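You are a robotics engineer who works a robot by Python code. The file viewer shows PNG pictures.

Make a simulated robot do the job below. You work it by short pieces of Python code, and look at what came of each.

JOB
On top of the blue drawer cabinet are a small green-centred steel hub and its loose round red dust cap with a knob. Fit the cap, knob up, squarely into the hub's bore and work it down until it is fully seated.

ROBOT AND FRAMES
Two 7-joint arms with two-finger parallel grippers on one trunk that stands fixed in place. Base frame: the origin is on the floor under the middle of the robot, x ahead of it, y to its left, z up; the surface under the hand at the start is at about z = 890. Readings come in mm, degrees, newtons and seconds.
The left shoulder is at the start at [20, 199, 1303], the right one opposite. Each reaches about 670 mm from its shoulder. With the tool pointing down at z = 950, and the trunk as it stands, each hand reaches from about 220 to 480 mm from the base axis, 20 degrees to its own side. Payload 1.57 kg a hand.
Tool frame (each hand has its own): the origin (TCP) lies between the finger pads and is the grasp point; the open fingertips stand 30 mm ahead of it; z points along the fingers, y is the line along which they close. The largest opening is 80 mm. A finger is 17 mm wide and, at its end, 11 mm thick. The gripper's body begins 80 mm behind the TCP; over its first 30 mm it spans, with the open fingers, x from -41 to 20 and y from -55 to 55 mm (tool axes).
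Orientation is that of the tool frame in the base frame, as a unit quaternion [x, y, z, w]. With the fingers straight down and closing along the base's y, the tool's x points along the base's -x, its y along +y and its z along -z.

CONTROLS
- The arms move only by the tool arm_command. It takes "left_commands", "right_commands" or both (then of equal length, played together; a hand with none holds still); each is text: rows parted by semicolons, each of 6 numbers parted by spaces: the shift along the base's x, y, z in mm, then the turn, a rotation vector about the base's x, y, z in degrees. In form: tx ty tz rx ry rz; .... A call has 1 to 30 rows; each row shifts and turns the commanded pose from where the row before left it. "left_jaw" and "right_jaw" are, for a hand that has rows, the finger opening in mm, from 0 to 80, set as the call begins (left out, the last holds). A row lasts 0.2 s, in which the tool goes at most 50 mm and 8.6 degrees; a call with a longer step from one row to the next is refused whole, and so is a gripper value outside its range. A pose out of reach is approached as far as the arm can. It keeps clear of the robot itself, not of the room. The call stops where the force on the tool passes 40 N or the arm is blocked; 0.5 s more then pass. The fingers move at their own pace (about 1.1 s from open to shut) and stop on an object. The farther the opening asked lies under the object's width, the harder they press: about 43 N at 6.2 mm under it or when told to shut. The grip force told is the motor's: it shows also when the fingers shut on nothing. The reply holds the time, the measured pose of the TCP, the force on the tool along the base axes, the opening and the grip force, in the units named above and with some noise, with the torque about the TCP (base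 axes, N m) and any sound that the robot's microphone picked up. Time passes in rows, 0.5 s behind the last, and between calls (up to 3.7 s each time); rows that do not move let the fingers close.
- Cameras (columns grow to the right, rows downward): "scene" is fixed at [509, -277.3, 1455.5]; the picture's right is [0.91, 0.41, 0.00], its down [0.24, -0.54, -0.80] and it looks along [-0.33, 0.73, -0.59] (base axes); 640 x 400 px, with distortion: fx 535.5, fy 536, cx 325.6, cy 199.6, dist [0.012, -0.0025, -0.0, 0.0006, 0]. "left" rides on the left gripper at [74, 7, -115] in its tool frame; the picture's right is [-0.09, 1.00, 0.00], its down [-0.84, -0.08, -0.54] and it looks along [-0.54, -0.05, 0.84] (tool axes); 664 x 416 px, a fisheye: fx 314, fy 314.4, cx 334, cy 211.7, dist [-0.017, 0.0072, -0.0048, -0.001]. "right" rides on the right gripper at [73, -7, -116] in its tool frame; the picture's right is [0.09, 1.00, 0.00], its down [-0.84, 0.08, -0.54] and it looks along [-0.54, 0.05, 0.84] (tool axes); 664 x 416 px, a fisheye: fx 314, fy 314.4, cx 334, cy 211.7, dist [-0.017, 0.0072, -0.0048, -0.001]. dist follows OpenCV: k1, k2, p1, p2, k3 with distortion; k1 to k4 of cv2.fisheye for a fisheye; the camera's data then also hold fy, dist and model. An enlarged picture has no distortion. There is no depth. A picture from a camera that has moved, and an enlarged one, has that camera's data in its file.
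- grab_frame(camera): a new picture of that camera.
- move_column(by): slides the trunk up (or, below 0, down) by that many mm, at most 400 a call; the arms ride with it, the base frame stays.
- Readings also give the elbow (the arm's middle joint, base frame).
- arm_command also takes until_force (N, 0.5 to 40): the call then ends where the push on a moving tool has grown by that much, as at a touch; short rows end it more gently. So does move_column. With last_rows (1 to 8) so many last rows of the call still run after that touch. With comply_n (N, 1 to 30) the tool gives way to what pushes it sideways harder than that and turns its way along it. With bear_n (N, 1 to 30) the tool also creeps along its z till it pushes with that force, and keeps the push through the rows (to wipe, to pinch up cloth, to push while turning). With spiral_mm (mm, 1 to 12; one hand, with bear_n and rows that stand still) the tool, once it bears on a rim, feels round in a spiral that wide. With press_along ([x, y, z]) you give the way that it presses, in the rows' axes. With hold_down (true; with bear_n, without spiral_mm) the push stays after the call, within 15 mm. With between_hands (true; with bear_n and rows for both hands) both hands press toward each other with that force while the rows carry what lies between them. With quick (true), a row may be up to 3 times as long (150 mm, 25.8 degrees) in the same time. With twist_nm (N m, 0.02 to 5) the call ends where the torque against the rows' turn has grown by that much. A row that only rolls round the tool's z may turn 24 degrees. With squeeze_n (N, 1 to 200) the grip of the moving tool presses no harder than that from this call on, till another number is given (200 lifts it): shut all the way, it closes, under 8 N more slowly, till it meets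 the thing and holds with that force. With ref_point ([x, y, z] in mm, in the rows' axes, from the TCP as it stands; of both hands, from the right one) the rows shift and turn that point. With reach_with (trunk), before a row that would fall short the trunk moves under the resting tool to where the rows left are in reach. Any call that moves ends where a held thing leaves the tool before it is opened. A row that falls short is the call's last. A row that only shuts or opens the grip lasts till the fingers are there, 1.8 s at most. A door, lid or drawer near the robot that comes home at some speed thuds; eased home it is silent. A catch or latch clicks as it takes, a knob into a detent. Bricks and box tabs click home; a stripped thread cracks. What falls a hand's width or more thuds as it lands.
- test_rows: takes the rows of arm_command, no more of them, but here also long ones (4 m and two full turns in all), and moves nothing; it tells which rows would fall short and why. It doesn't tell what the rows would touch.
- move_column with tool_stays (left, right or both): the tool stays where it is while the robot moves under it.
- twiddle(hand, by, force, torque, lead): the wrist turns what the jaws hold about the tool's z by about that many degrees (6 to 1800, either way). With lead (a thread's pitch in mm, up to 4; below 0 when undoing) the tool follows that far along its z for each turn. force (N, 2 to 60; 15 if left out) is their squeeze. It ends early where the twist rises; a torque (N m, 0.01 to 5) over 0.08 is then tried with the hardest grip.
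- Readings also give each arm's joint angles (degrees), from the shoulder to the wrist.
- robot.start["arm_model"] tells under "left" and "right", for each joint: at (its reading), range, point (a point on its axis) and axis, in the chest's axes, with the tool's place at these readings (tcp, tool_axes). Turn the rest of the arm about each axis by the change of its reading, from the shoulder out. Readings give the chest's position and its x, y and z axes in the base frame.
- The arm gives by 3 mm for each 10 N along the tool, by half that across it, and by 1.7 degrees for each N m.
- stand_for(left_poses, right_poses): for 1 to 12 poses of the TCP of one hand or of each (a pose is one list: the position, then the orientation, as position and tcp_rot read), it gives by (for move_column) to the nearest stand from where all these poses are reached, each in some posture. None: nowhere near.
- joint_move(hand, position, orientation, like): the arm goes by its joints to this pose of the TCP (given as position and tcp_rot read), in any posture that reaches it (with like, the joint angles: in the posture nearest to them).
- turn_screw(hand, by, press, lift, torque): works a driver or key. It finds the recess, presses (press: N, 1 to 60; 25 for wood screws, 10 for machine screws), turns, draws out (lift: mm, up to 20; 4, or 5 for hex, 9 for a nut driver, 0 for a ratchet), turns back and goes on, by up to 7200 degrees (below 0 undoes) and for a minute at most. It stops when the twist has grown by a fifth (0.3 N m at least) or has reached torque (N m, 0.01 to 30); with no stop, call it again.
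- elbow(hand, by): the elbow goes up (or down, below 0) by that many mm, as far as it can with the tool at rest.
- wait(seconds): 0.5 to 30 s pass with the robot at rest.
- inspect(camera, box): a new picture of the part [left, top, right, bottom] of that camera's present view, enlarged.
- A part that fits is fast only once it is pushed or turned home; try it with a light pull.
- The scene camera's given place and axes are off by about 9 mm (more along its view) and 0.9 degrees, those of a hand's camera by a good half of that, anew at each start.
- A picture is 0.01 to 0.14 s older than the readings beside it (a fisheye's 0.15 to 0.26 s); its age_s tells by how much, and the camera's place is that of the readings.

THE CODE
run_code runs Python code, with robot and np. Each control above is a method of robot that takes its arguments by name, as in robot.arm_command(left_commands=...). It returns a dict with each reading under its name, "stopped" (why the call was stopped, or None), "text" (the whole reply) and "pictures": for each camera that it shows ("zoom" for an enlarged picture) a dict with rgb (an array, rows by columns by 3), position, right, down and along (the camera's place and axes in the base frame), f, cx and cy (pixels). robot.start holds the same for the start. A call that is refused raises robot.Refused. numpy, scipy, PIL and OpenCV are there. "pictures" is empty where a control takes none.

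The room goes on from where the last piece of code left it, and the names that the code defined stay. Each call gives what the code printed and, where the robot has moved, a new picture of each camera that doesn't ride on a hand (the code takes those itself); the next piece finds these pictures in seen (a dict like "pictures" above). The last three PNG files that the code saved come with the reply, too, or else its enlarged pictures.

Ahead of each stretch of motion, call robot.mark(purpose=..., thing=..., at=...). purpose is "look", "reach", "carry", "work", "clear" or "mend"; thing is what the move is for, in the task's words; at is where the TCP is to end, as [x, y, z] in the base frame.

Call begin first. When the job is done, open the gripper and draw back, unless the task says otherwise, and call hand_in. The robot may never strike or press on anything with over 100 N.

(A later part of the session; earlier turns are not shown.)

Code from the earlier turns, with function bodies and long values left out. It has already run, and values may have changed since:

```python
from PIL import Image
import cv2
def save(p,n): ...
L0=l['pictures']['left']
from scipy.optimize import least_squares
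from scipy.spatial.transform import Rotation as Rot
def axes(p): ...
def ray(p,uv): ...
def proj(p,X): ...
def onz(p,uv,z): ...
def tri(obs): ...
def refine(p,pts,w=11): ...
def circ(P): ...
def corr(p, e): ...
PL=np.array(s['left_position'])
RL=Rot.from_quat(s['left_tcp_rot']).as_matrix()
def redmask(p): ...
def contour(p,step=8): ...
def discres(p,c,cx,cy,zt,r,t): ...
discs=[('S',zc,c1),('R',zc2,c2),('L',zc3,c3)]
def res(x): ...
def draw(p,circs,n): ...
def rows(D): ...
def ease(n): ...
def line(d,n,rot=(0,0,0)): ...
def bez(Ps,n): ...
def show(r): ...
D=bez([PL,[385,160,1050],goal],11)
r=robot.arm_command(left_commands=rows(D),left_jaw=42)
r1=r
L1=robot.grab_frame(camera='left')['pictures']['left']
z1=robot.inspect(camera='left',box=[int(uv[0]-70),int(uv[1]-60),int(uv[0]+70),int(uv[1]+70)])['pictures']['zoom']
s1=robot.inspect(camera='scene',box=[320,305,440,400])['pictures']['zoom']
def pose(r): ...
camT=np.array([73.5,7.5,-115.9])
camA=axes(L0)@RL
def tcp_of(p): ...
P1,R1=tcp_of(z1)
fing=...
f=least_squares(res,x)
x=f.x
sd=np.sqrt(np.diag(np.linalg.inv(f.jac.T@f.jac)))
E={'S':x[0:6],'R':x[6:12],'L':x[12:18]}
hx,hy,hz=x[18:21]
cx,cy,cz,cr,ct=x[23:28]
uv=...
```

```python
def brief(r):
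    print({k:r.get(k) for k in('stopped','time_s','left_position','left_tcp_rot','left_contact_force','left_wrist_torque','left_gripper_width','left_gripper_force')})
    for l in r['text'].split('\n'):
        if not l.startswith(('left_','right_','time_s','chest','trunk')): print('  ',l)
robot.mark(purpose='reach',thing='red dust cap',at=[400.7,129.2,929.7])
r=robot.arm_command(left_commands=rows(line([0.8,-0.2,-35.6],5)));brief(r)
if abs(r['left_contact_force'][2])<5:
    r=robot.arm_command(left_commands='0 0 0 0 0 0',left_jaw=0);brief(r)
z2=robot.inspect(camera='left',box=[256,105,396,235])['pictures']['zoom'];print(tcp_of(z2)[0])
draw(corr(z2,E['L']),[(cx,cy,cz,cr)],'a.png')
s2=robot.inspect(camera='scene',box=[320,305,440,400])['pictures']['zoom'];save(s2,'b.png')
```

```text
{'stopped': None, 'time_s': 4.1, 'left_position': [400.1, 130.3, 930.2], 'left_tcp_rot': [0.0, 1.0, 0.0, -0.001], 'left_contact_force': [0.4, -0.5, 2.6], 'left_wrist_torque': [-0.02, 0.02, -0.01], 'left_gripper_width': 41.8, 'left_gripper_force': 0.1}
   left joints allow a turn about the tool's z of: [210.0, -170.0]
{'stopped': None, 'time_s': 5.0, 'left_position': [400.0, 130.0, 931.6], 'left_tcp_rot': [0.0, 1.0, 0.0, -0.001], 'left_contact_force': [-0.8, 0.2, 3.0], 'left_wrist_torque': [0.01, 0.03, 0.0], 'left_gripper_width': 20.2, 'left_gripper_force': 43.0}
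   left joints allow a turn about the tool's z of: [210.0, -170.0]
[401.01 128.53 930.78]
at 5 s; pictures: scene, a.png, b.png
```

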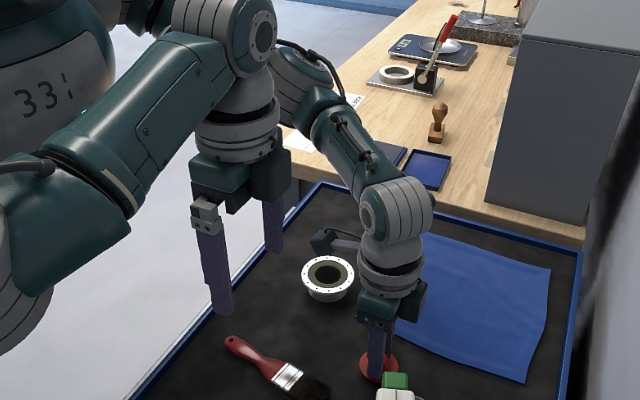

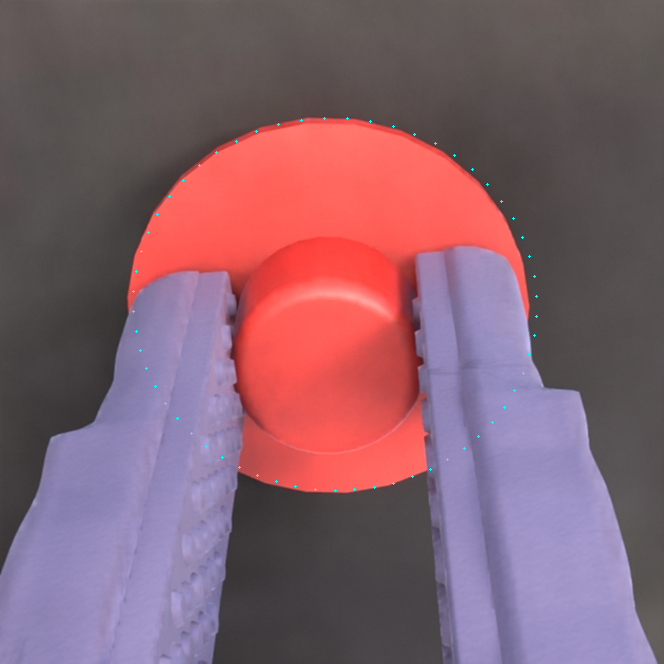

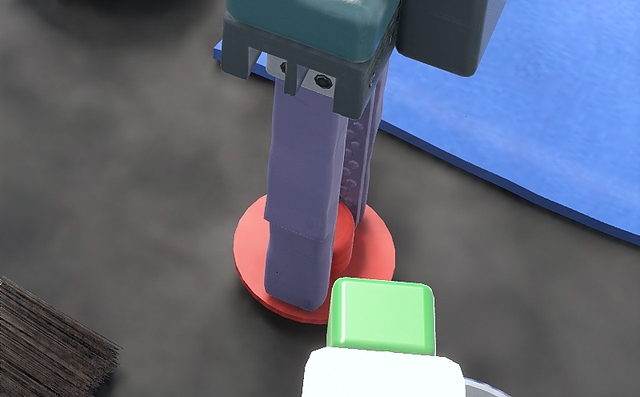

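```python
cmd=np.array([400.8,129.3,929.4])
goal=np.array([284.0,229.0,970.])
robot.mark(purpose='carry',thing='red dust cap',at=[284,229,958])
D=bez([cmd,cmd+[0,0,70],goal+[15,-13,25],goal],10);print(cmd+np.cumsum(D[:,:3],0))
r=robot.arm_command(left_commands=rows(D));brief(r);cmd=goal
L3=robot.grab_frame(camera='left')['pictures']['left']
z3=robot.inspect(camera='left',box=[246,75,406,235])['pictures']['zoom'];print(tcp_of(z3)[0]);save(z3,'a.png')
s3=robot.inspect(camera='scene',box=[280,225,380,310])['pictures']['zoom'];save(s3,'b.png')
```

```text
[[400.61 129.47 934.6 ]
 [397.93 131.74 948.23]
 [388.53 139.75 964.8 ]
 [372.02 153.82 977.58]
 [351.81 171.04 984.62]
 [330.95 188.84 986.67]
 [311.78 205.2  984.76]
 [296.41 218.34 979.89]
 [286.86 226.53 973.57]
 [284.   229.   970.  ]]
{'stopped': None, 'time_s': 7.4, 'left_position': [283.5, 229.3, 970.3], 'left_tcp_rot': [0.0, 1.0, 0.0, 0.0], 'left_contact_force': [0.2, -0.3, 0.1], 'left_wrist_torque': [0.0, -0.01, -0.02], 'left_gripper_width': 20.2, 'left_gripper_force': 43.0}
   left joints allow a turn about the tool's z of: [230.0, -140.0]
[282.87 230.51 969.76]
at 7 s; pictures: scene, a.png, b.png
```

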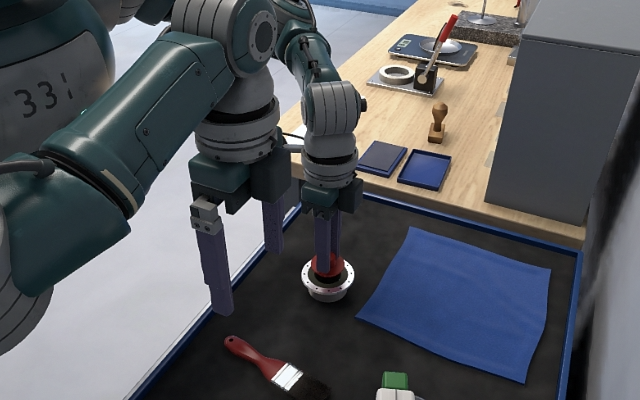

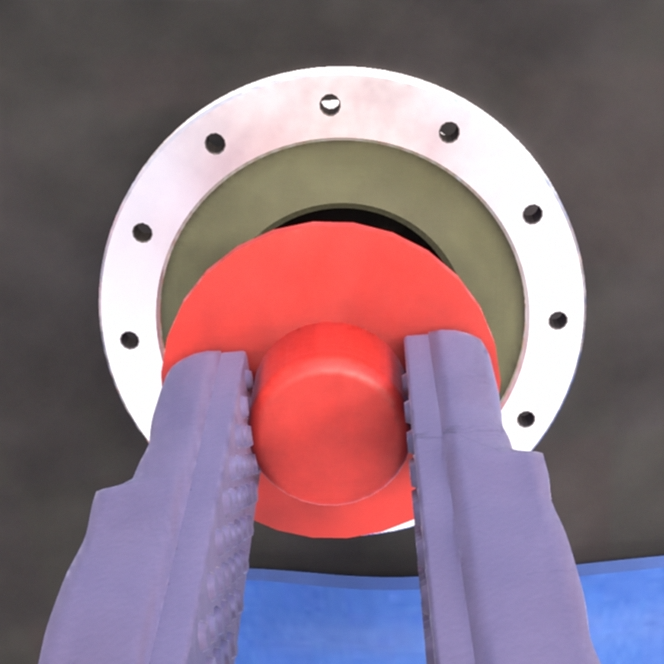

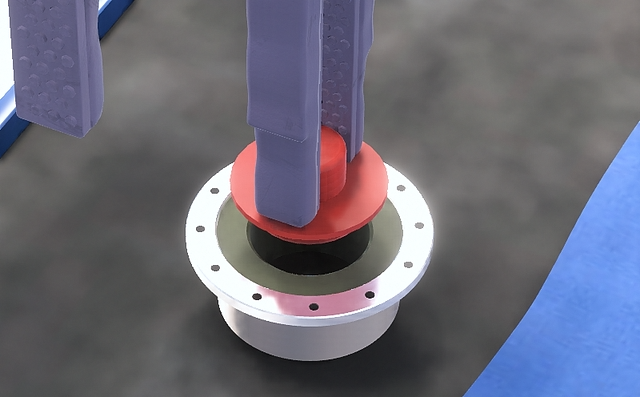

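```python
hr,ph=x[21:23]
def fithub(p,h,zfix=None):
    def rs(v):
        z=v[2] if zfix is None else zfix
        Q=onz(p,h,z)[:,:2]-v[:2];a=np.degrees(np.arctan2(Q[:,1],Q[:,0]));a0=np.radians(np.round((a-v[3])/30)*30+v[3])
        return (Q-hr*np.c_[np.cos(a0),np.sin(a0)]).ravel()
    f=least_squares(rs,[hx,hy,hz,ph]);return f.x,np.std(f.fun)
pl=corr(z3,E['L']);ps=corr(s3,E['S'])
hl=np.array([(129.5,340),(142,232),(214.5,143.5),(330,104),(449.5,131.5),(532.5,213.5),(558,320),(526,419)])
hs=refine(s3,[(214,190),(200,229),(215,268),(257,297),(314,307),(370,295),(408,265),(418,225),(401,188)],7)
HL,e=fithub(pl,hl);print(HL,e);HS,e=fithub(ps,hs);print(HS,e)
# shift both cameras so the hub is the origin
pl['position']=pl['position']-HL[:3];HS2,_=fithub(ps,hs,hz);ps['position']=ps['position']-[HS2[0],HS2[1],hz]
cl=contour(z3,4);cl=cl[(cl[:,1]<322)|((cl[:,1]>524)&(cl[:,0]>268)&(cl[:,0]<400))]
r_=s3['rgb'].astype(int);m=(r_[...,0]-np.maximum(r_[...,1],r_[...,2])>40);m[250:]=0
cs=np.vstack([c[:,0] for c in cv2.findContours(m.astype(np.uint8),cv2.RETR_EXTERNAL,cv2.CHAIN_APPROX_NONE)[0] if len(c)>50]).astype(float)
cs=cs[(cs[:,0]<250)|(cs[:,0]>368)|((cs[:,1]>215)&((cs[:,0]>345)))|((cs[:,1]>228)&(cs[:,0]<280))]
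for nm,ob in(('L',[(pl,cl)]),('S',[(ps,cs)]),('both',[(pl,cl),(ps,cs)])):
    f=least_squares(lambda v:np.concatenate([discres(p,c,*v,cr,ct) for p,c in ob]),[0,0,20.]);print(nm,f.x,np.std(f.fun))
v=f.x
draw(pl,[(0,0,0,37.5),(0,0,-1,19),(*v,cr)],'a.png');draw(ps,[(0,0,0,37.5),(0,0,-1,19),(*v,cr),(v[0],v[1],v[2]-10,18)],'b.png')
s3b=robot.inspect(camera='scene',box=[298,245,358,295])['pictures']['zoom'];save(s3b,'c.png')
```

```text
[282.68 231.92 915.26  27.35] 0.03676518119237677
[284.82 226.91 919.82  27.27] 0.0755743954741133
L [ 0.81 -1.61 21.73] 0.07663649520842032
S [-0.7   0.16 19.94] 0.1398313210923067
both [ 0.38 -1.96 22.31] 0.2086716743952189
at 7 s; pictures: a.png, b.png, c.png
```

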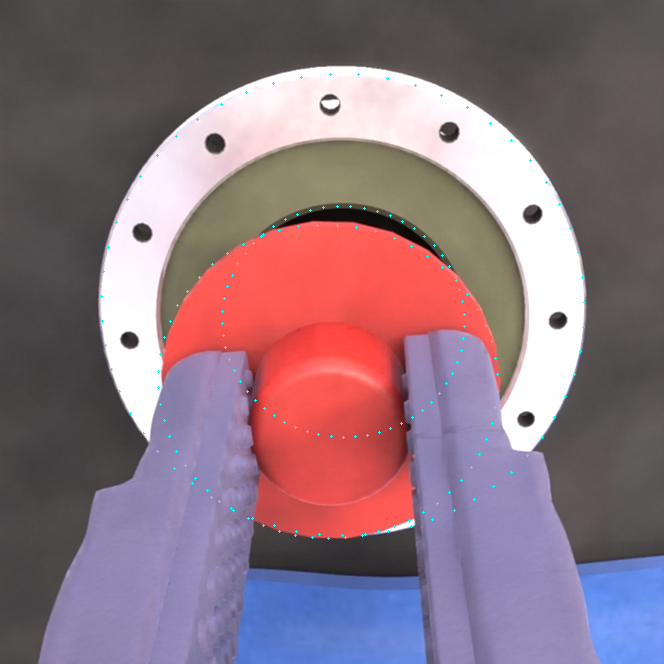

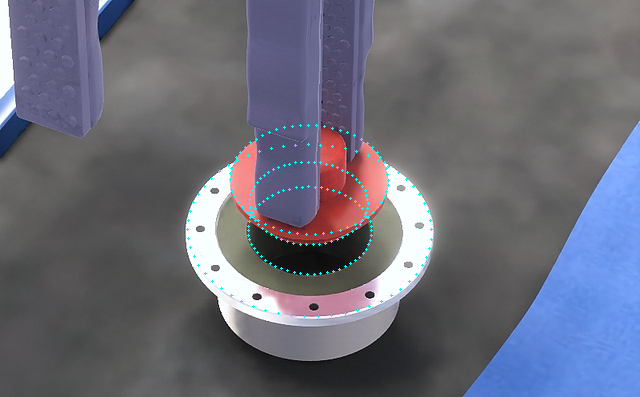

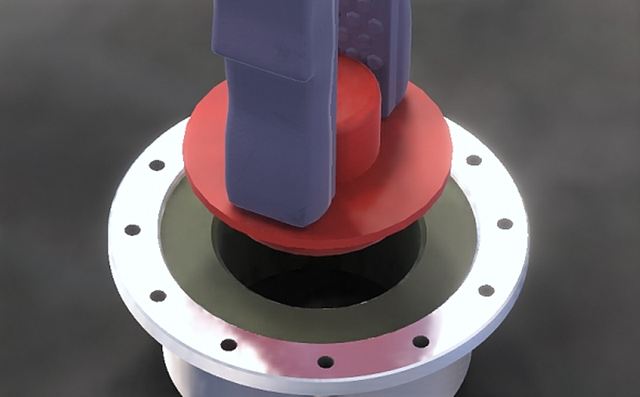

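```python
z4=robot.inspect(camera='left',box=[246,75,406,235])['pictures']['zoom'];print(tcp_of(z4)[0])
s4=robot.inspect(camera='scene',box=[298,245,358,295])['pictures']['zoom']
g=lambda p:cv2.cvtColor(p['rgb'],cv2.COLOR_RGB2GRAY).astype(np.float32)
print(cv2.phaseCorrelate(g(z3)[40:200,80:600],g(z4)[40:200,80:600]))
print(cv2.phaseCorrelate(g(s3b)[0:250,190:440],g(s4)[0:250,190:440]))
save(z4,'a.png');save(s4,'b.png')
```

```text
[282.87 230.51 969.76]
((-0.025609041236407393, 0.09471748790777212), 0.9395893759197659)
((-0.0061998950417319065, 0.005717313183509987), 0.9739826708984375)
at 7 s; pictures: a.png, b.png
```

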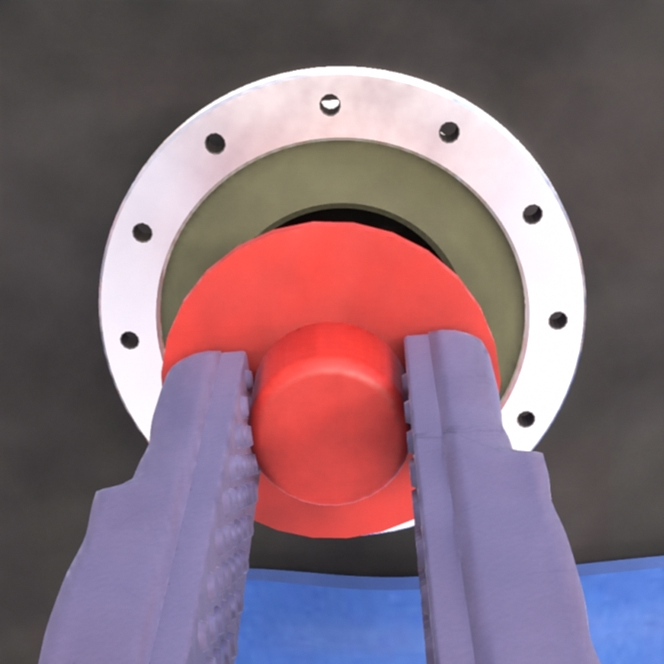

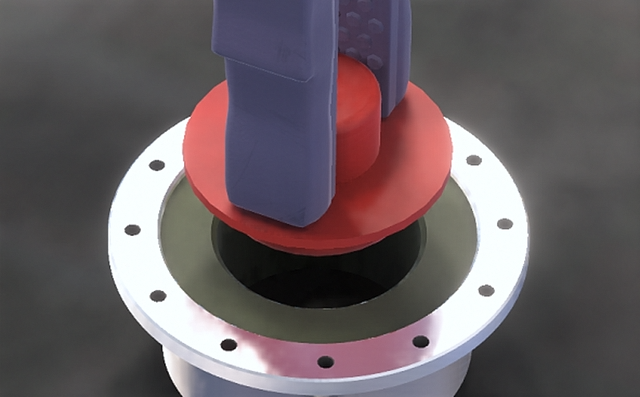

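```python
d=np.array([-0.4,1.8,-10.]);r=robot.arm_command(left_commands=rows(line(d,3))+'; 0 0 0 0 0 0');brief(r);cmd=cmd+d
def meas(tag=''):
    global zl,zs,pl,ps
    zl=robot.inspect(camera='left',box=[246,75,406,235])['pictures']['zoom']
    zs=robot.inspect(camera='scene',box=[293,247,363,305])['pictures']['zoom']
    print('tcp',tcp_of(zl)[0]);save(zl,'a.png');save(zs,'b.png')
meas()
```

```text
{'stopped': None, 'time_s': 8.3, 'left_position': [283.1, 231.9, 960.6], 'left_tcp_rot': [0.0, 1.0, 0.0, -0.001], 'left_contact_force': [0.4, -0.6, 0.7], 'left_wrist_torque': [-0.01, -0.02, 0.02], 'left_gripper_width': 20.2, 'left_gripper_force': 42.6}
   left joints allow a turn about the tool's z of: [230.0, -150.0]
tcp [282.44 231.32 959.68]
at 8 s; pictures: scene, a.png, b.png
```

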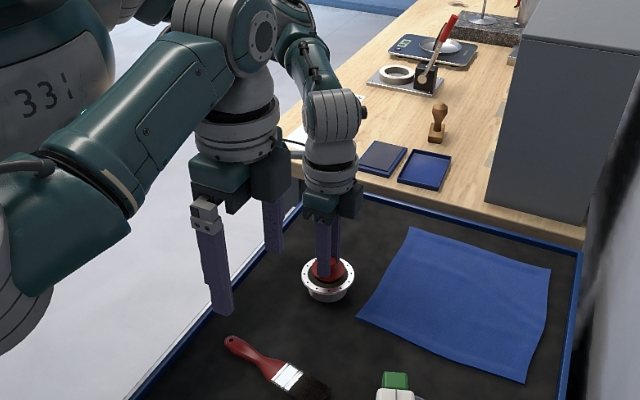

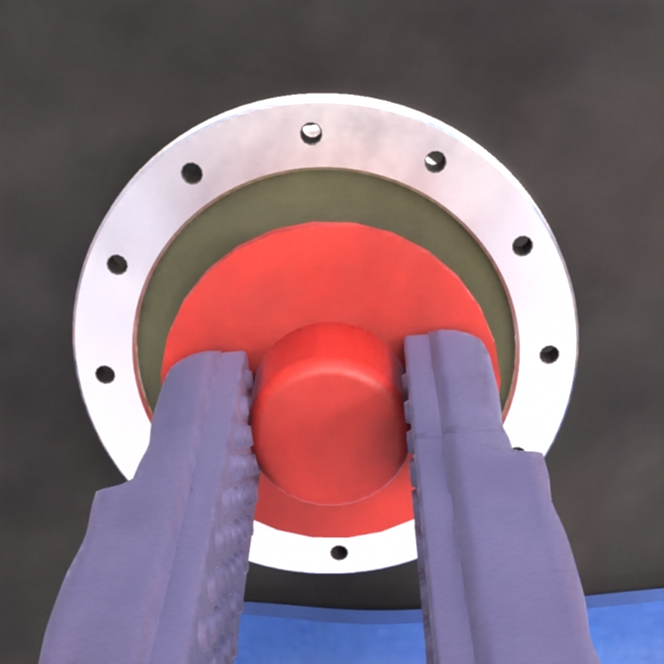

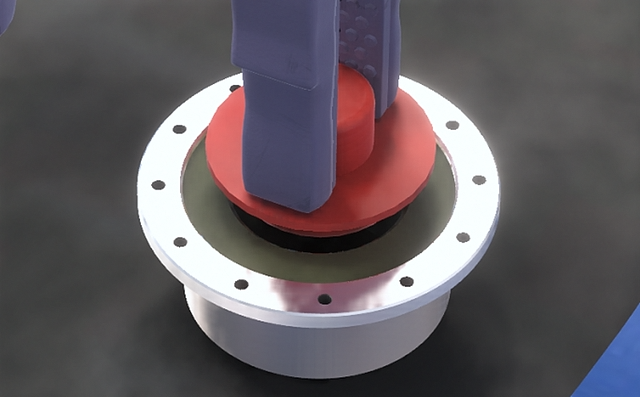

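```python
def offs(hl,hs):
    global pl,ps
    pl=corr(zl,E['L']);ps=corr(zs,E['S'])
    HL,e=fithub(pl,np.array(hl,float));print(HL,e);hs=refine(zs,hs,9);HS,e=fithub(ps,hs,hz);print(HS,e)
    pl['position']=pl['position']-HL[:3];ps['position']=ps['position']-[HS[0],HS[1],hz]
    cl=contour(zl,4);cl=cl[(cl[:,1]<322)|((cl[:,1]>524)&(cl[:,0]>268)&(cl[:,0]<400))]
    r_=zs['rgb'].astype(int);m=(r_[...,0]-np.maximum(r_[...,1],r_[...,2])>40)
    m[int(proj(ps,[11,-26,0])[0][1])-6:]=0
    cs=np.vstack([c[:,0] for c in cv2.findContours(m.astype(np.uint8),cv2.RETR_EXTERNAL,cv2.CHAIN_APPROX_NONE)[0] if len(c)>50]).astype(float)
    cs=cs[(cs[:,0]<cs[:,0].min()+25)|(cs[:,0]>cs[:,0].max()-33)|((cs[:,1]>cs[:,1].max()-25)&(abs(cs[:,0]-320)>40))][::2]
    for nm,ob in(('L',[(pl,cl)]),('S',[(ps,cs)]),('both',[(pl,cl),(ps,cs)])):
        f=least_squares(lambda v:np.concatenate([discres(p,c,*v,cr,ct) for p,c in ob]),[0,0,10.],loss='soft_l1',f_scale=.2);print(nm,f.x,np.std(f.fun))
    return f.x
hs0=[(179,129),(158,185),(180,242),(241,284),(324,299),(406,282),(462,237),(479,180),(452,125)]
v=offs([(105,374.5),(117,264),(191.5,173),(311.5,132.5),(435,161),(522,245.5),(549,354),(339,552.5)],hs0)
```

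```text
[283.81 230.08 914.19  27.34] 0.04977232319072958
[284.02 228.84 917.7   27.28] 0.1225410963768107
L [-0.6   0.98 12.15] 0.07124703499381106
S [-0.36  1.04 10.88] 0.4651651186278741
both [-0.25  0.82 11.19] 0.3517373167438987
at 8 s; pictures: none, as the robot has not moved
```

```python
robot.mark(purpose='carry',thing='red dust cap into the hub bore',at=[284,230,950])
D=np.array([[.3,-.7,-1,0,0,0],[.1,-.2,-1,0,0,0]]+[[0,0,-1,0,0,0]]*11)
r=robot.arm_command(left_commands=rows(D),until_force=6);brief(r);meas()
```

```text
{'stopped': "stopped in row 4 (left hand): the force on the tool changed by as much as was asked; the commanded pose now lies on the row's line, as far along as the tool got", 'time_s': 9.6, 'left_position': [284.1, 229.9, 959.6], 'left_tcp_rot': [0.0, 1.0, 0.0, 0.0], 'left_contact_force': [0.0, 1.2, 0.1], 'left_wrist_torque': [-0.01, -0.01, -0.02], 'left_gripper_width': 20.2, 'left_gripper_force': 43.1}
   left joints allow a turn about the tool's z of: [230.0, -140.0]
   stopped in row 4 (left hand): the force on the tool changed by as much as was asked; the commanded pose now lies on the row's line, as far along as the tool got
tcp [282.22 230.93 958.9 ]
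at 10 s; pictures: scene, a.png, b.png
```

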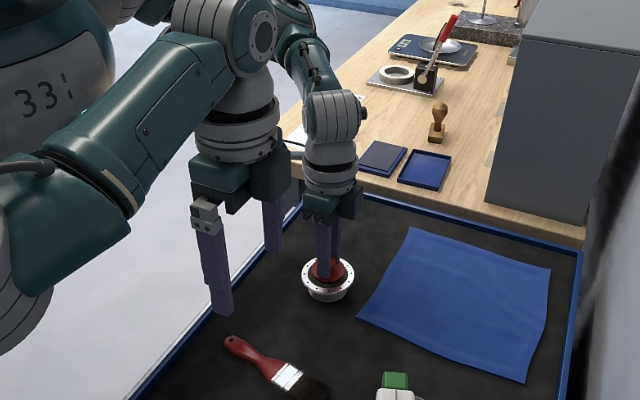

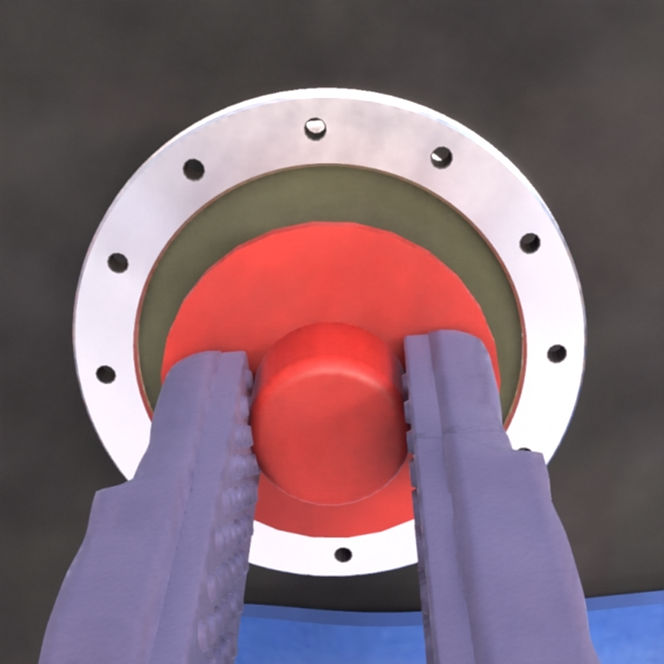

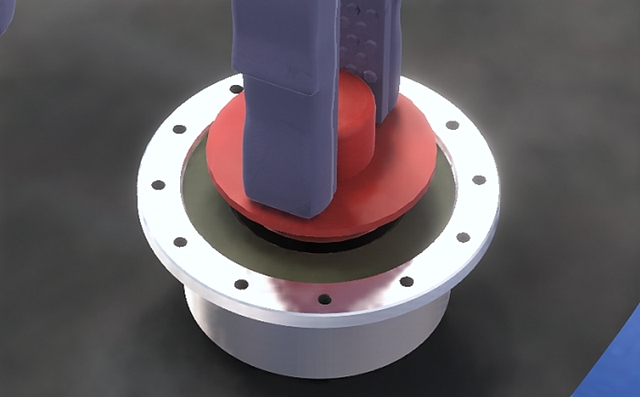

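```python
v=offs([(106,374.5),(117.5,262.5),(193.5,169),(315.5,128.5),(441.5,157),(529.5,243),(556.5,353.5),(343,554.5)],hs0)
draw(ps,[(0,0,-1,19),(0,0,-2,18),(*v,cr)],'b.png')
zz=robot.inspect(camera='scene',box=[308,262,348,292])['pictures']['zoom']
im=(255*(zz['rgb']/255.)**.6).astype(np.uint8);Image.fromarray(im).resize((1280,794),Image.LANCZOS).save('c.png')
```

```text
[282.6  230.5  915.93  27.27] 0.04677677712246335
[284.02 228.83 917.66  27.28] 0.1263174796183831
L [0.44 0.19 9.69] 0.0697856518019518
S [ 0.53 -0.52 11.15] 0.5140545478732773
both [ 0.2   0.24 10.28] 0.4093078109201588
at 10 s; pictures: b.png, c.png
```

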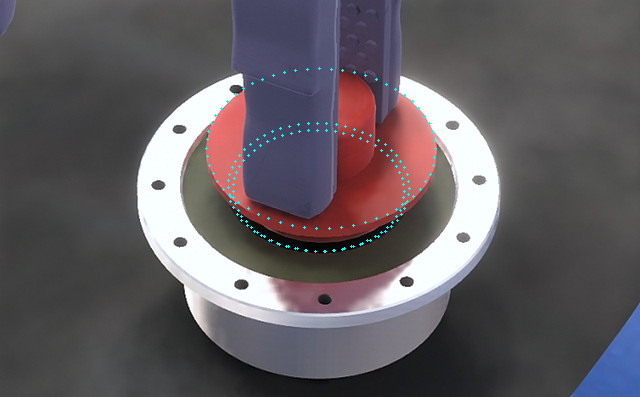

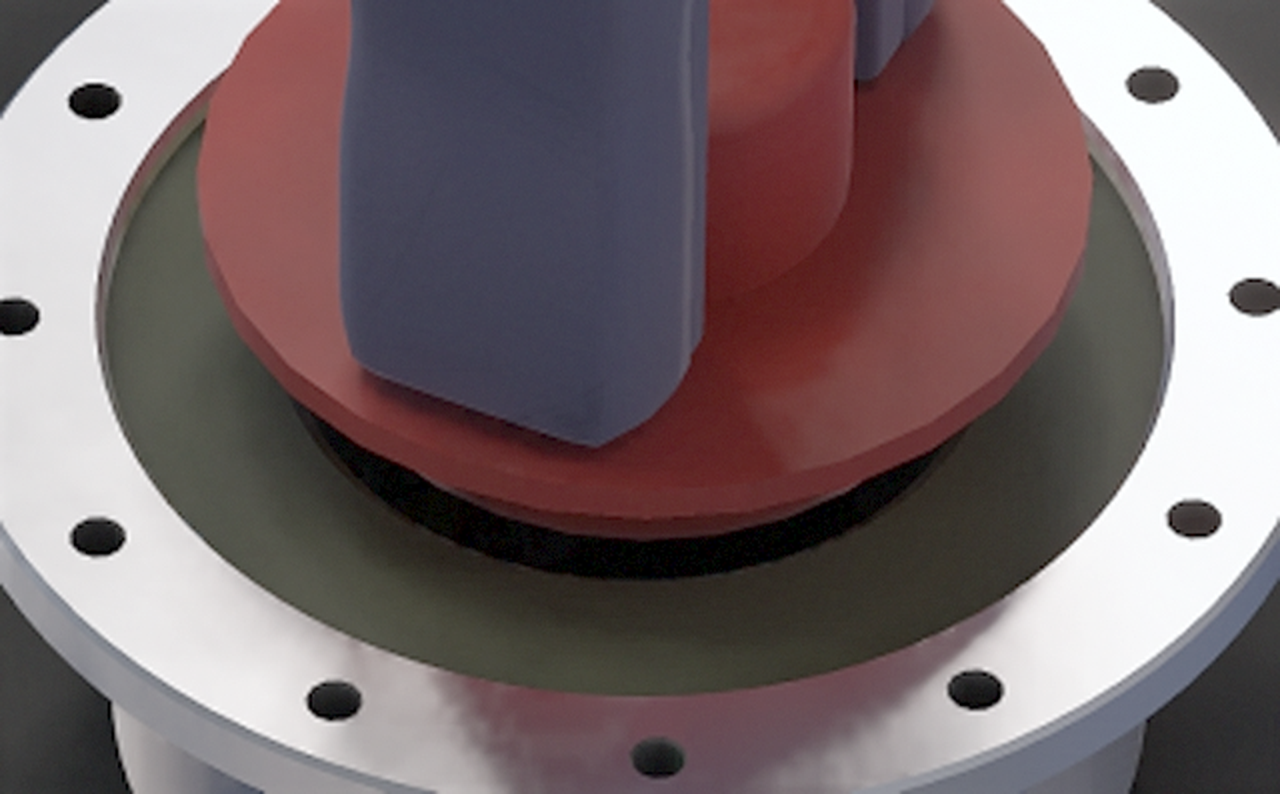

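```python
robot.mark(purpose='work',thing='red dust cap',at=[284,230,950])
r=robot.arm_command(left_commands=rows(np.zeros((5,6))),bear_n=15);brief(r);meas()
```

```text
{'stopped': None, 'time_s': 10.8, 'left_position': [284.8, 230.6, 951.8], 'left_tcp_rot': [0.0, 1.0, 0.0, -0.001], 'left_contact_force': [-5.0, -0.9, 15.5], 'left_wrist_torque': [0.08, 0.13, 0.01], 'left_gripper_width': 20.2, 'left_gripper_force': 42.7}
   left joints allow a turn about the tool's z of: [230.0, -150.0]
   heard: snap
tcp [284.16 229.1  951.47]
at 11 s; pictures: scene, a.png, b.png
```

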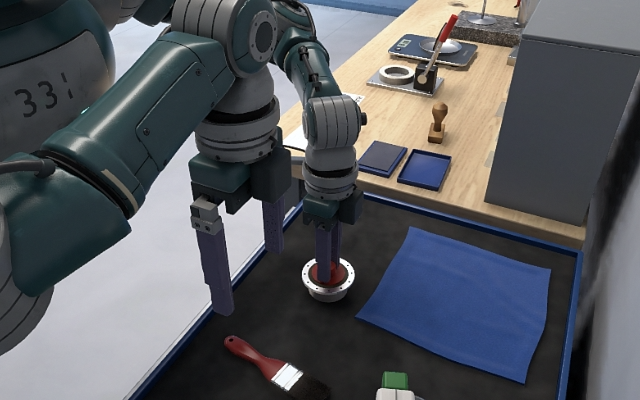

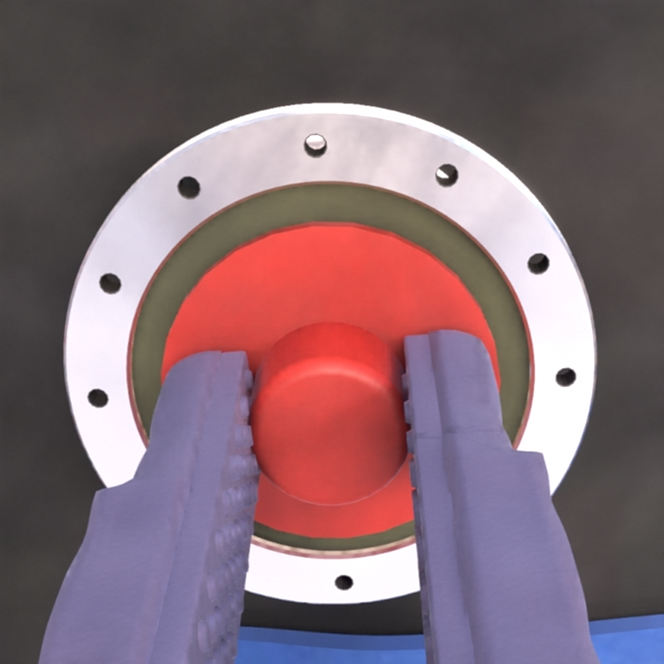

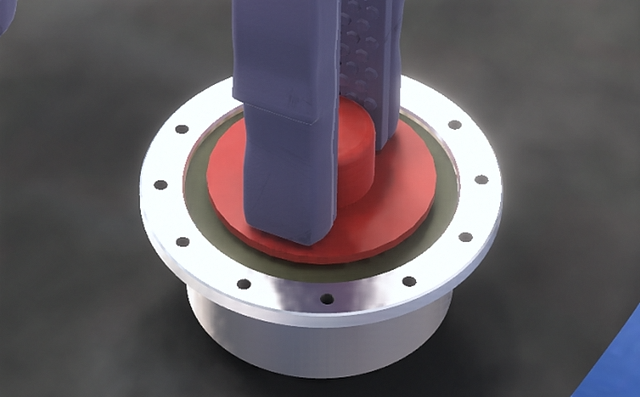

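```python
hs1=[(u+3,v_) for u,v_ in hs0]
v=offs([(97.5,398),(109.5,283),(188.5,187),(315.5,145),(446.5,174.5),(538.5,263.5),(566,377.5),(344,582.5)],hs1)
zA=zl;sA=zs
zz=robot.inspect(camera='scene',box=[308,262,348,292])['pictures']['zoom']
im=(255*(zz['rgb']/255.)**.6).astype(np.uint8);Image.fromarray(im).resize((1280,794),Image.LANCZOS).save('c.png')
```

```text
[284.7  228.82 916.4   27.34] 0.03967019486717464
[284.44 229.14 917.78  27.32] 0.12299619928418046
L [ 0.18 -0.01  1.95] 0.06932279637715372
S [-0.3   0.66  2.09] 0.6435917032439741
both [-0.07  0.11  2.65] 0.4901832040327735
at 11 s; pictures: c.png
```

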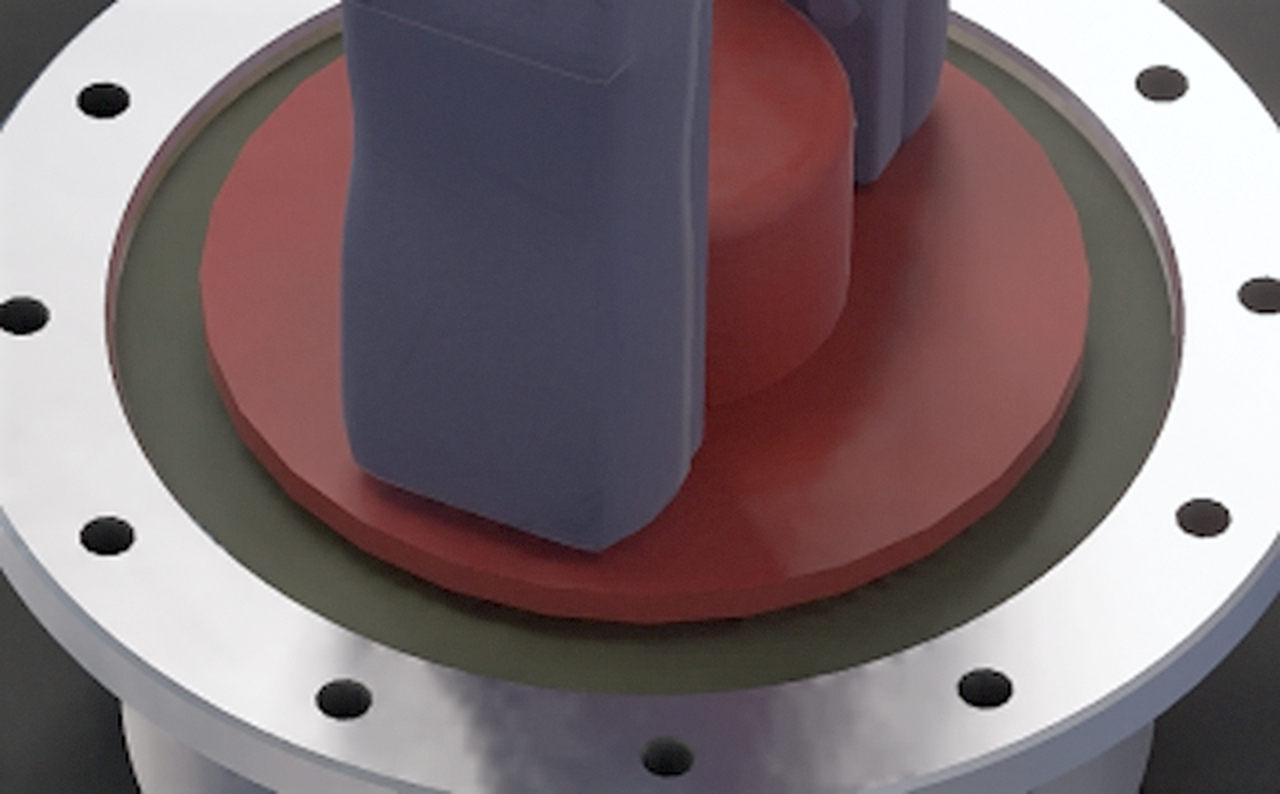

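```python
robot.mark(purpose='work',thing='red dust cap',at=[284,230,951])
D=np.zeros((7,6));D[:3,0]=-.3
r=robot.arm_command(left_commands=rows(D),bear_n=30);brief(r);meas()
print(cv2.phaseCorrelate(g(zA)[80:215,130:540],g(zl)[80:215,130:540]))
print(cv2.phaseCorrelate(g(sA)[0:245,220:420],g(zs)[0:245,220:420]))
```

```text
{'stopped': None, 'time_s': 12.6, 'left_position': [284.7, 230.7, 951.8], 'left_tcp_rot': [0.0, 1.0, -0.001, 0.0], 'left_contact_force': [-5.1, -1.6, 27.1], 'left_wrist_torque': [0.04, 0.16, 0.01], 'left_gripper_width': 20.2, 'left_gripper_force': 42.6}
   left joints allow a turn about the tool's z of: [230.0, -160.0]
tcp [284.19 229.12 951.47]
((-0.08114345325068939, 0.5340173640053365), 0.9892450487008637)
((0.06593228621242986, -0.05701957189941709), 0.9801315309143066)
at 13 s; pictures: scene, a.png, b.png
```

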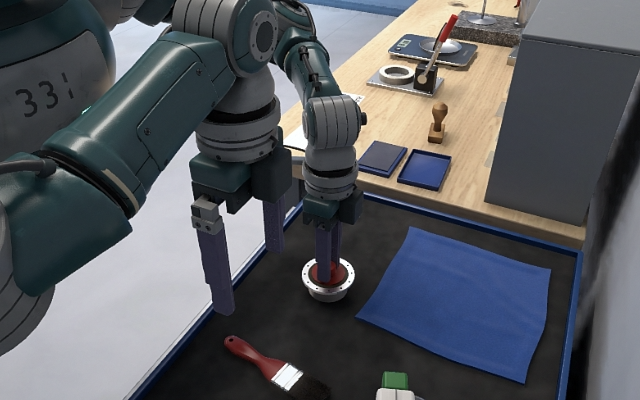

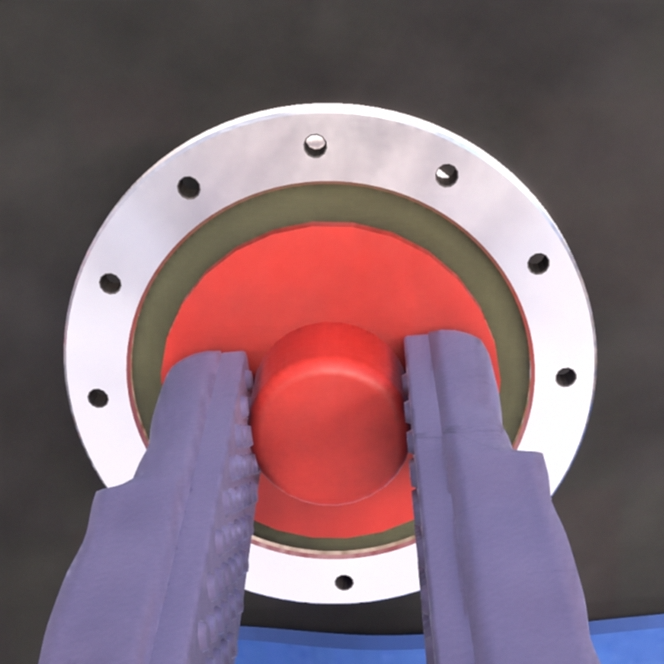

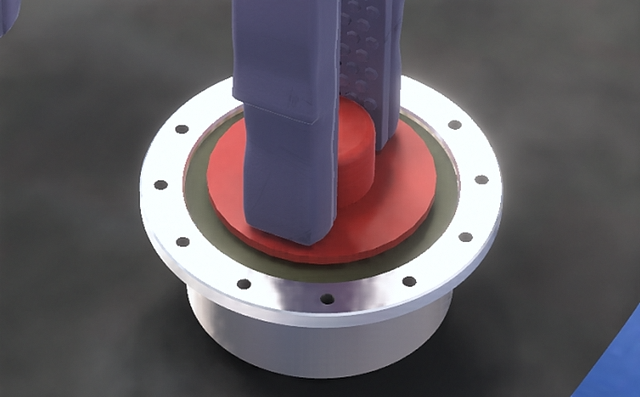

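```python
r=robot.wait(seconds=0.5);brief(r)
```

```text
{'stopped': None, 'time_s': 13.1, 'left_position': [284.7, 230.7, 951.8], 'left_tcp_rot': [0.0, 1.0, -0.001, 0.0], 'left_contact_force': [-5.1, -1.5, 27.3], 'left_wrist_torque': [0.04, 0.18, 0.03], 'left_gripper_width': 20.2, 'left_gripper_force': 43.1}
at 13 s; pictures: scene
```

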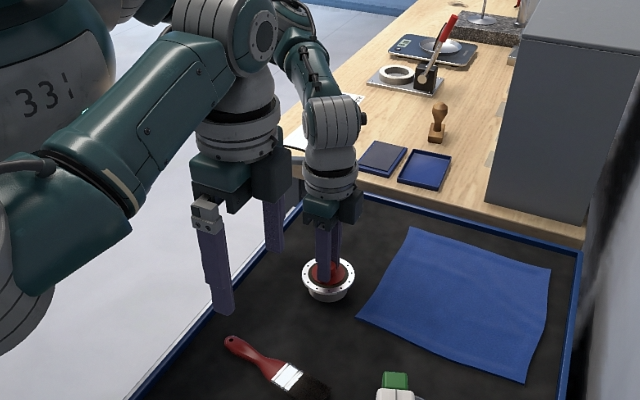

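```python
robot.mark(purpose='work',thing='red dust cap (light pull check)',at=[284,230,953])
r=robot.arm_command(left_commands=rows(line([0,0,4],3))+'; 0 0 0 0 0 0; 0 0 0 0 0 0');brief(r);meas()
```

```text
{'stopped': None, 'time_s': 14.2, 'left_position': [284.7, 230.7, 951.8], 'left_tcp_rot': [0.0, 1.0, -0.001, 0.0], 'left_contact_force': [-3.5, -1.8, 18.4], 'left_wrist_torque': [0.04, 0.13, 0.02], 'left_gripper_width': 20.2, 'left_gripper_force': 42.9}
   left joints allow a turn about the tool's z of: [230.0, -150.0]
tcp [284.17 229.13 951.42]
at 14 s; pictures: scene, a.png, b.png
```

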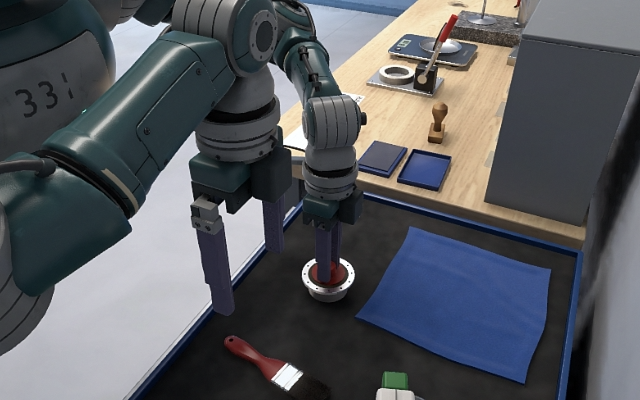

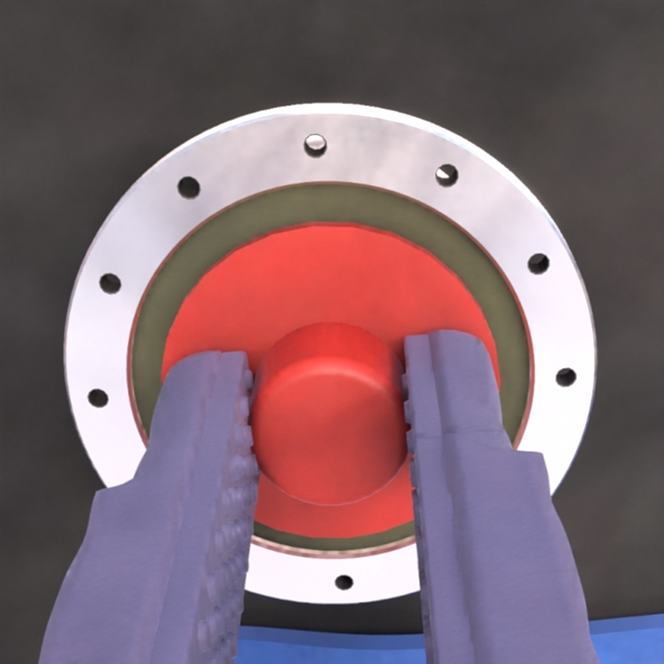

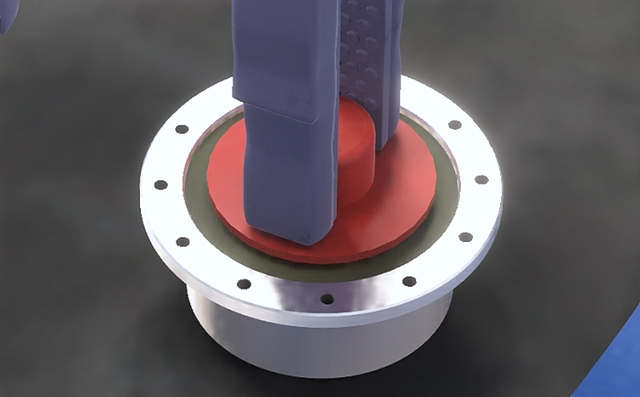

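```python
r=robot.arm_command(left_commands=rows(line([0,0,10],5))+'; 0 0 0 0 0 0; 0 0 0 0 0 0');brief(r);meas()
print(cv2.phaseCorrelate(g(zA)[80:215,130:540],g(zl)[80:215,130:540]))
print(cv2.phaseCorrelate(g(sA)[0:245,220:420],g(zs)[0:245,220:420]))
print(refine(zs,hs1,9)-refine(sA,hs1,9))
```

```text
{'stopped': None, 'time_s': 15.7, 'left_position': [281.5, 230.4, 954.3], 'left_tcp_rot': [0.0, 1.0, 0.0, -0.001], 'left_contact_force': [0.3, -0.5, -2.2], 'left_wrist_torque': [-0.04, 0.0, 0.01], 'left_gripper_width': 20.2, 'left_gripper_force': 43.1}
   left joints allow a turn about the tool's z of: [230.0, -150.0]
tcp [282.07 230.06 955.48]
((0.007151290975173197, 0.5337077315422221), 0.987135106676727)
((-5.253430371840238, -11.97442551889614), 0.6742080389404297)
[[ 1.62  2.62]
 [ 0.69 -0.43]
 [-0.26 -1.  ]
 [-1.47 -1.66]
 [ 0.17 -3.85]
 [ 1.97  6.23]
 [-0.33  0.31]
 [ 0.88 -0.33]
 [-0.25 -0.31]]
at 16 s; pictures: scene, a.png, b.png
```

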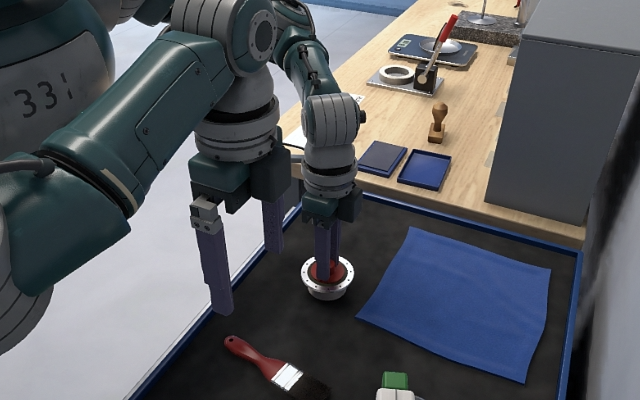

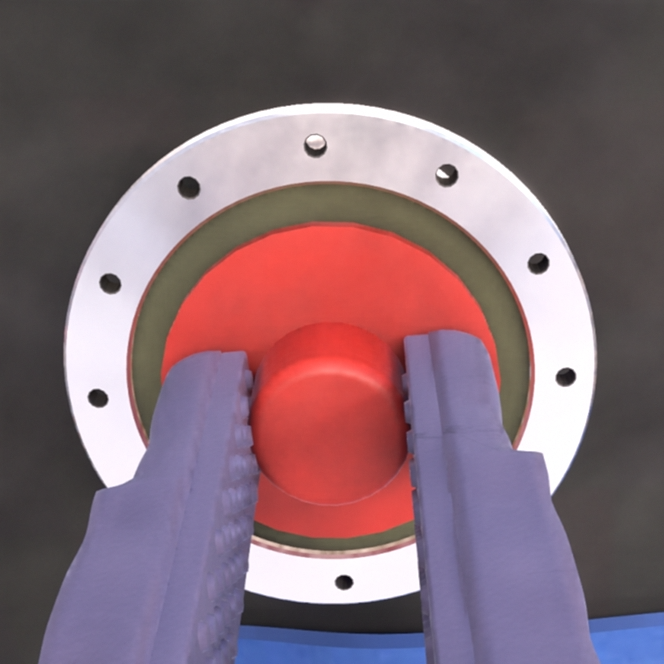

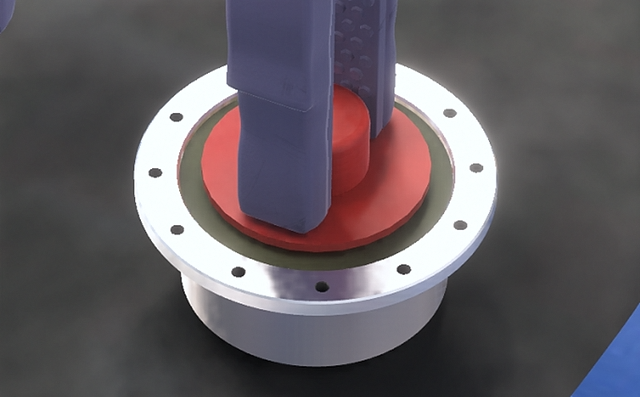

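```python
robot.mark(purpose='carry',thing='hub with its seated cap',at=[283,230,951.5])
r=robot.arm_command(left_commands=rows(line([0,0,-5],4))+'; 0 0 0 0 0 0');brief(r)
if r['left_contact_force'][2]>0.5:
    robot.mark(purpose='clear',thing='red dust cap',at=[283,260,1060])
    r=robot.arm_command(left_commands='0 0 0 0 0 0',left_jaw=42);brief(r)
    r=robot.arm_command(left_commands=rows(bez([[0,0,0],[0,0,70],[0,30,110]],7)));brief(r)
meas()
L5=robot.grab_frame(camera='left')['pictures']['left'];save(L5,'c.png')
```

```text
{'stopped': None, 'time_s': 16.8, 'left_position': [282.1, 230.6, 950.9], 'left_tcp_rot': [0.0, 1.0, 0.0, 0.0], 'left_contact_force': [-0.3, 0.2, 2.4], 'left_wrist_torque': [0.0, 0.02, -0.01], 'left_gripper_width': 20.2, 'left_gripper_force': 42.9}
   left joints allow a turn about the tool's z of: [230.0, -150.0]
{'stopped': None, 'time_s': 17.6, 'left_position': [282.2, 230.7, 951.1], 'left_tcp_rot': [0.0, 1.0, 0.0, 0.0], 'left_contact_force': [0.2, 0.1, 5.8], 'left_wrist_torque': [-0.01, 0.01, -0.04], 'left_gripper_width': 42.2, 'left_gripper_force': 0.1}
   left joints allow a turn about the tool's z of: [230.0, -150.0]
{'stopped': None, 'time_s': 19.4, 'left_position': [281.4, 259.6, 1060.6], 'left_tcp_rot': [0.0, 1.0, -0.001, 0.0], 'left_contact_force': [0.7, 0.3, -1.0], 'left_wrist_torque': [-0.03, -0.02, -0.01], 'left_gripper_width': 42.5, 'left_gripper_force': 0.0}
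   left joints allow a turn about the tool's z of: [220.0, -120.0]
tcp [ 282.03  259.93 1060.25]
at 19 s; pictures: scene, a.png, b.png, c.png
```

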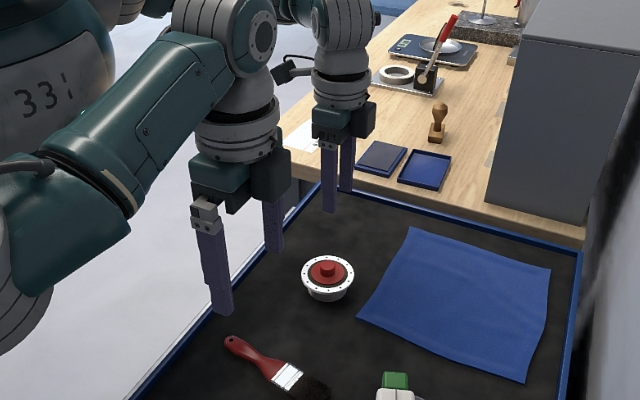

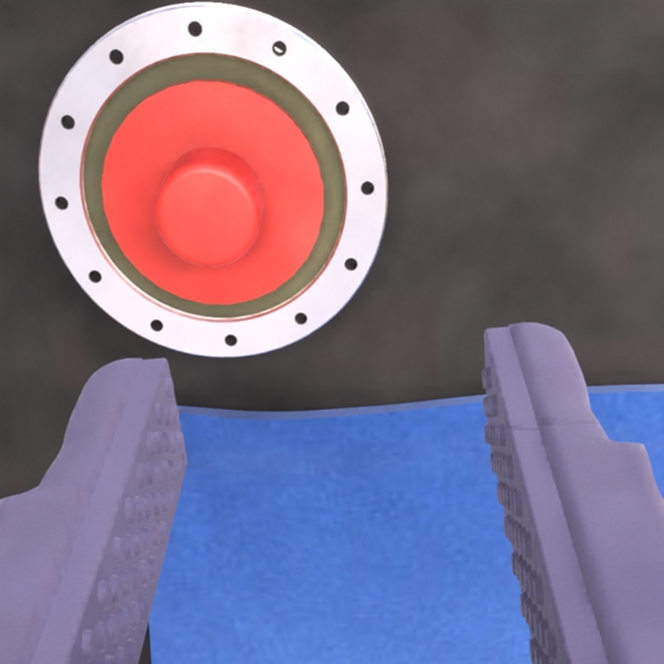

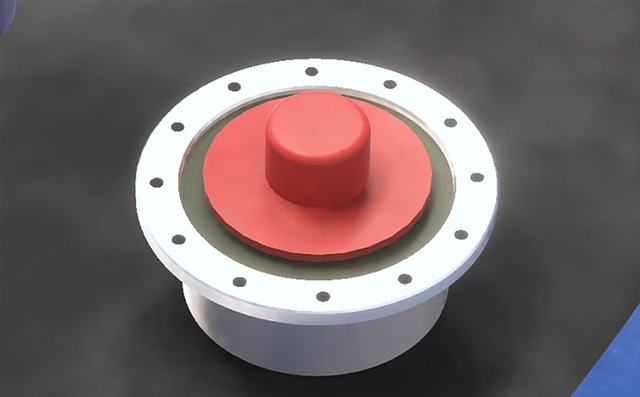

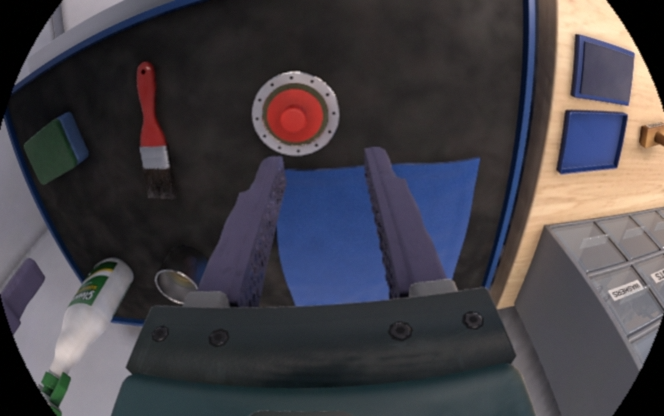

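Request:
hand_in()

```text
Handed in.
```

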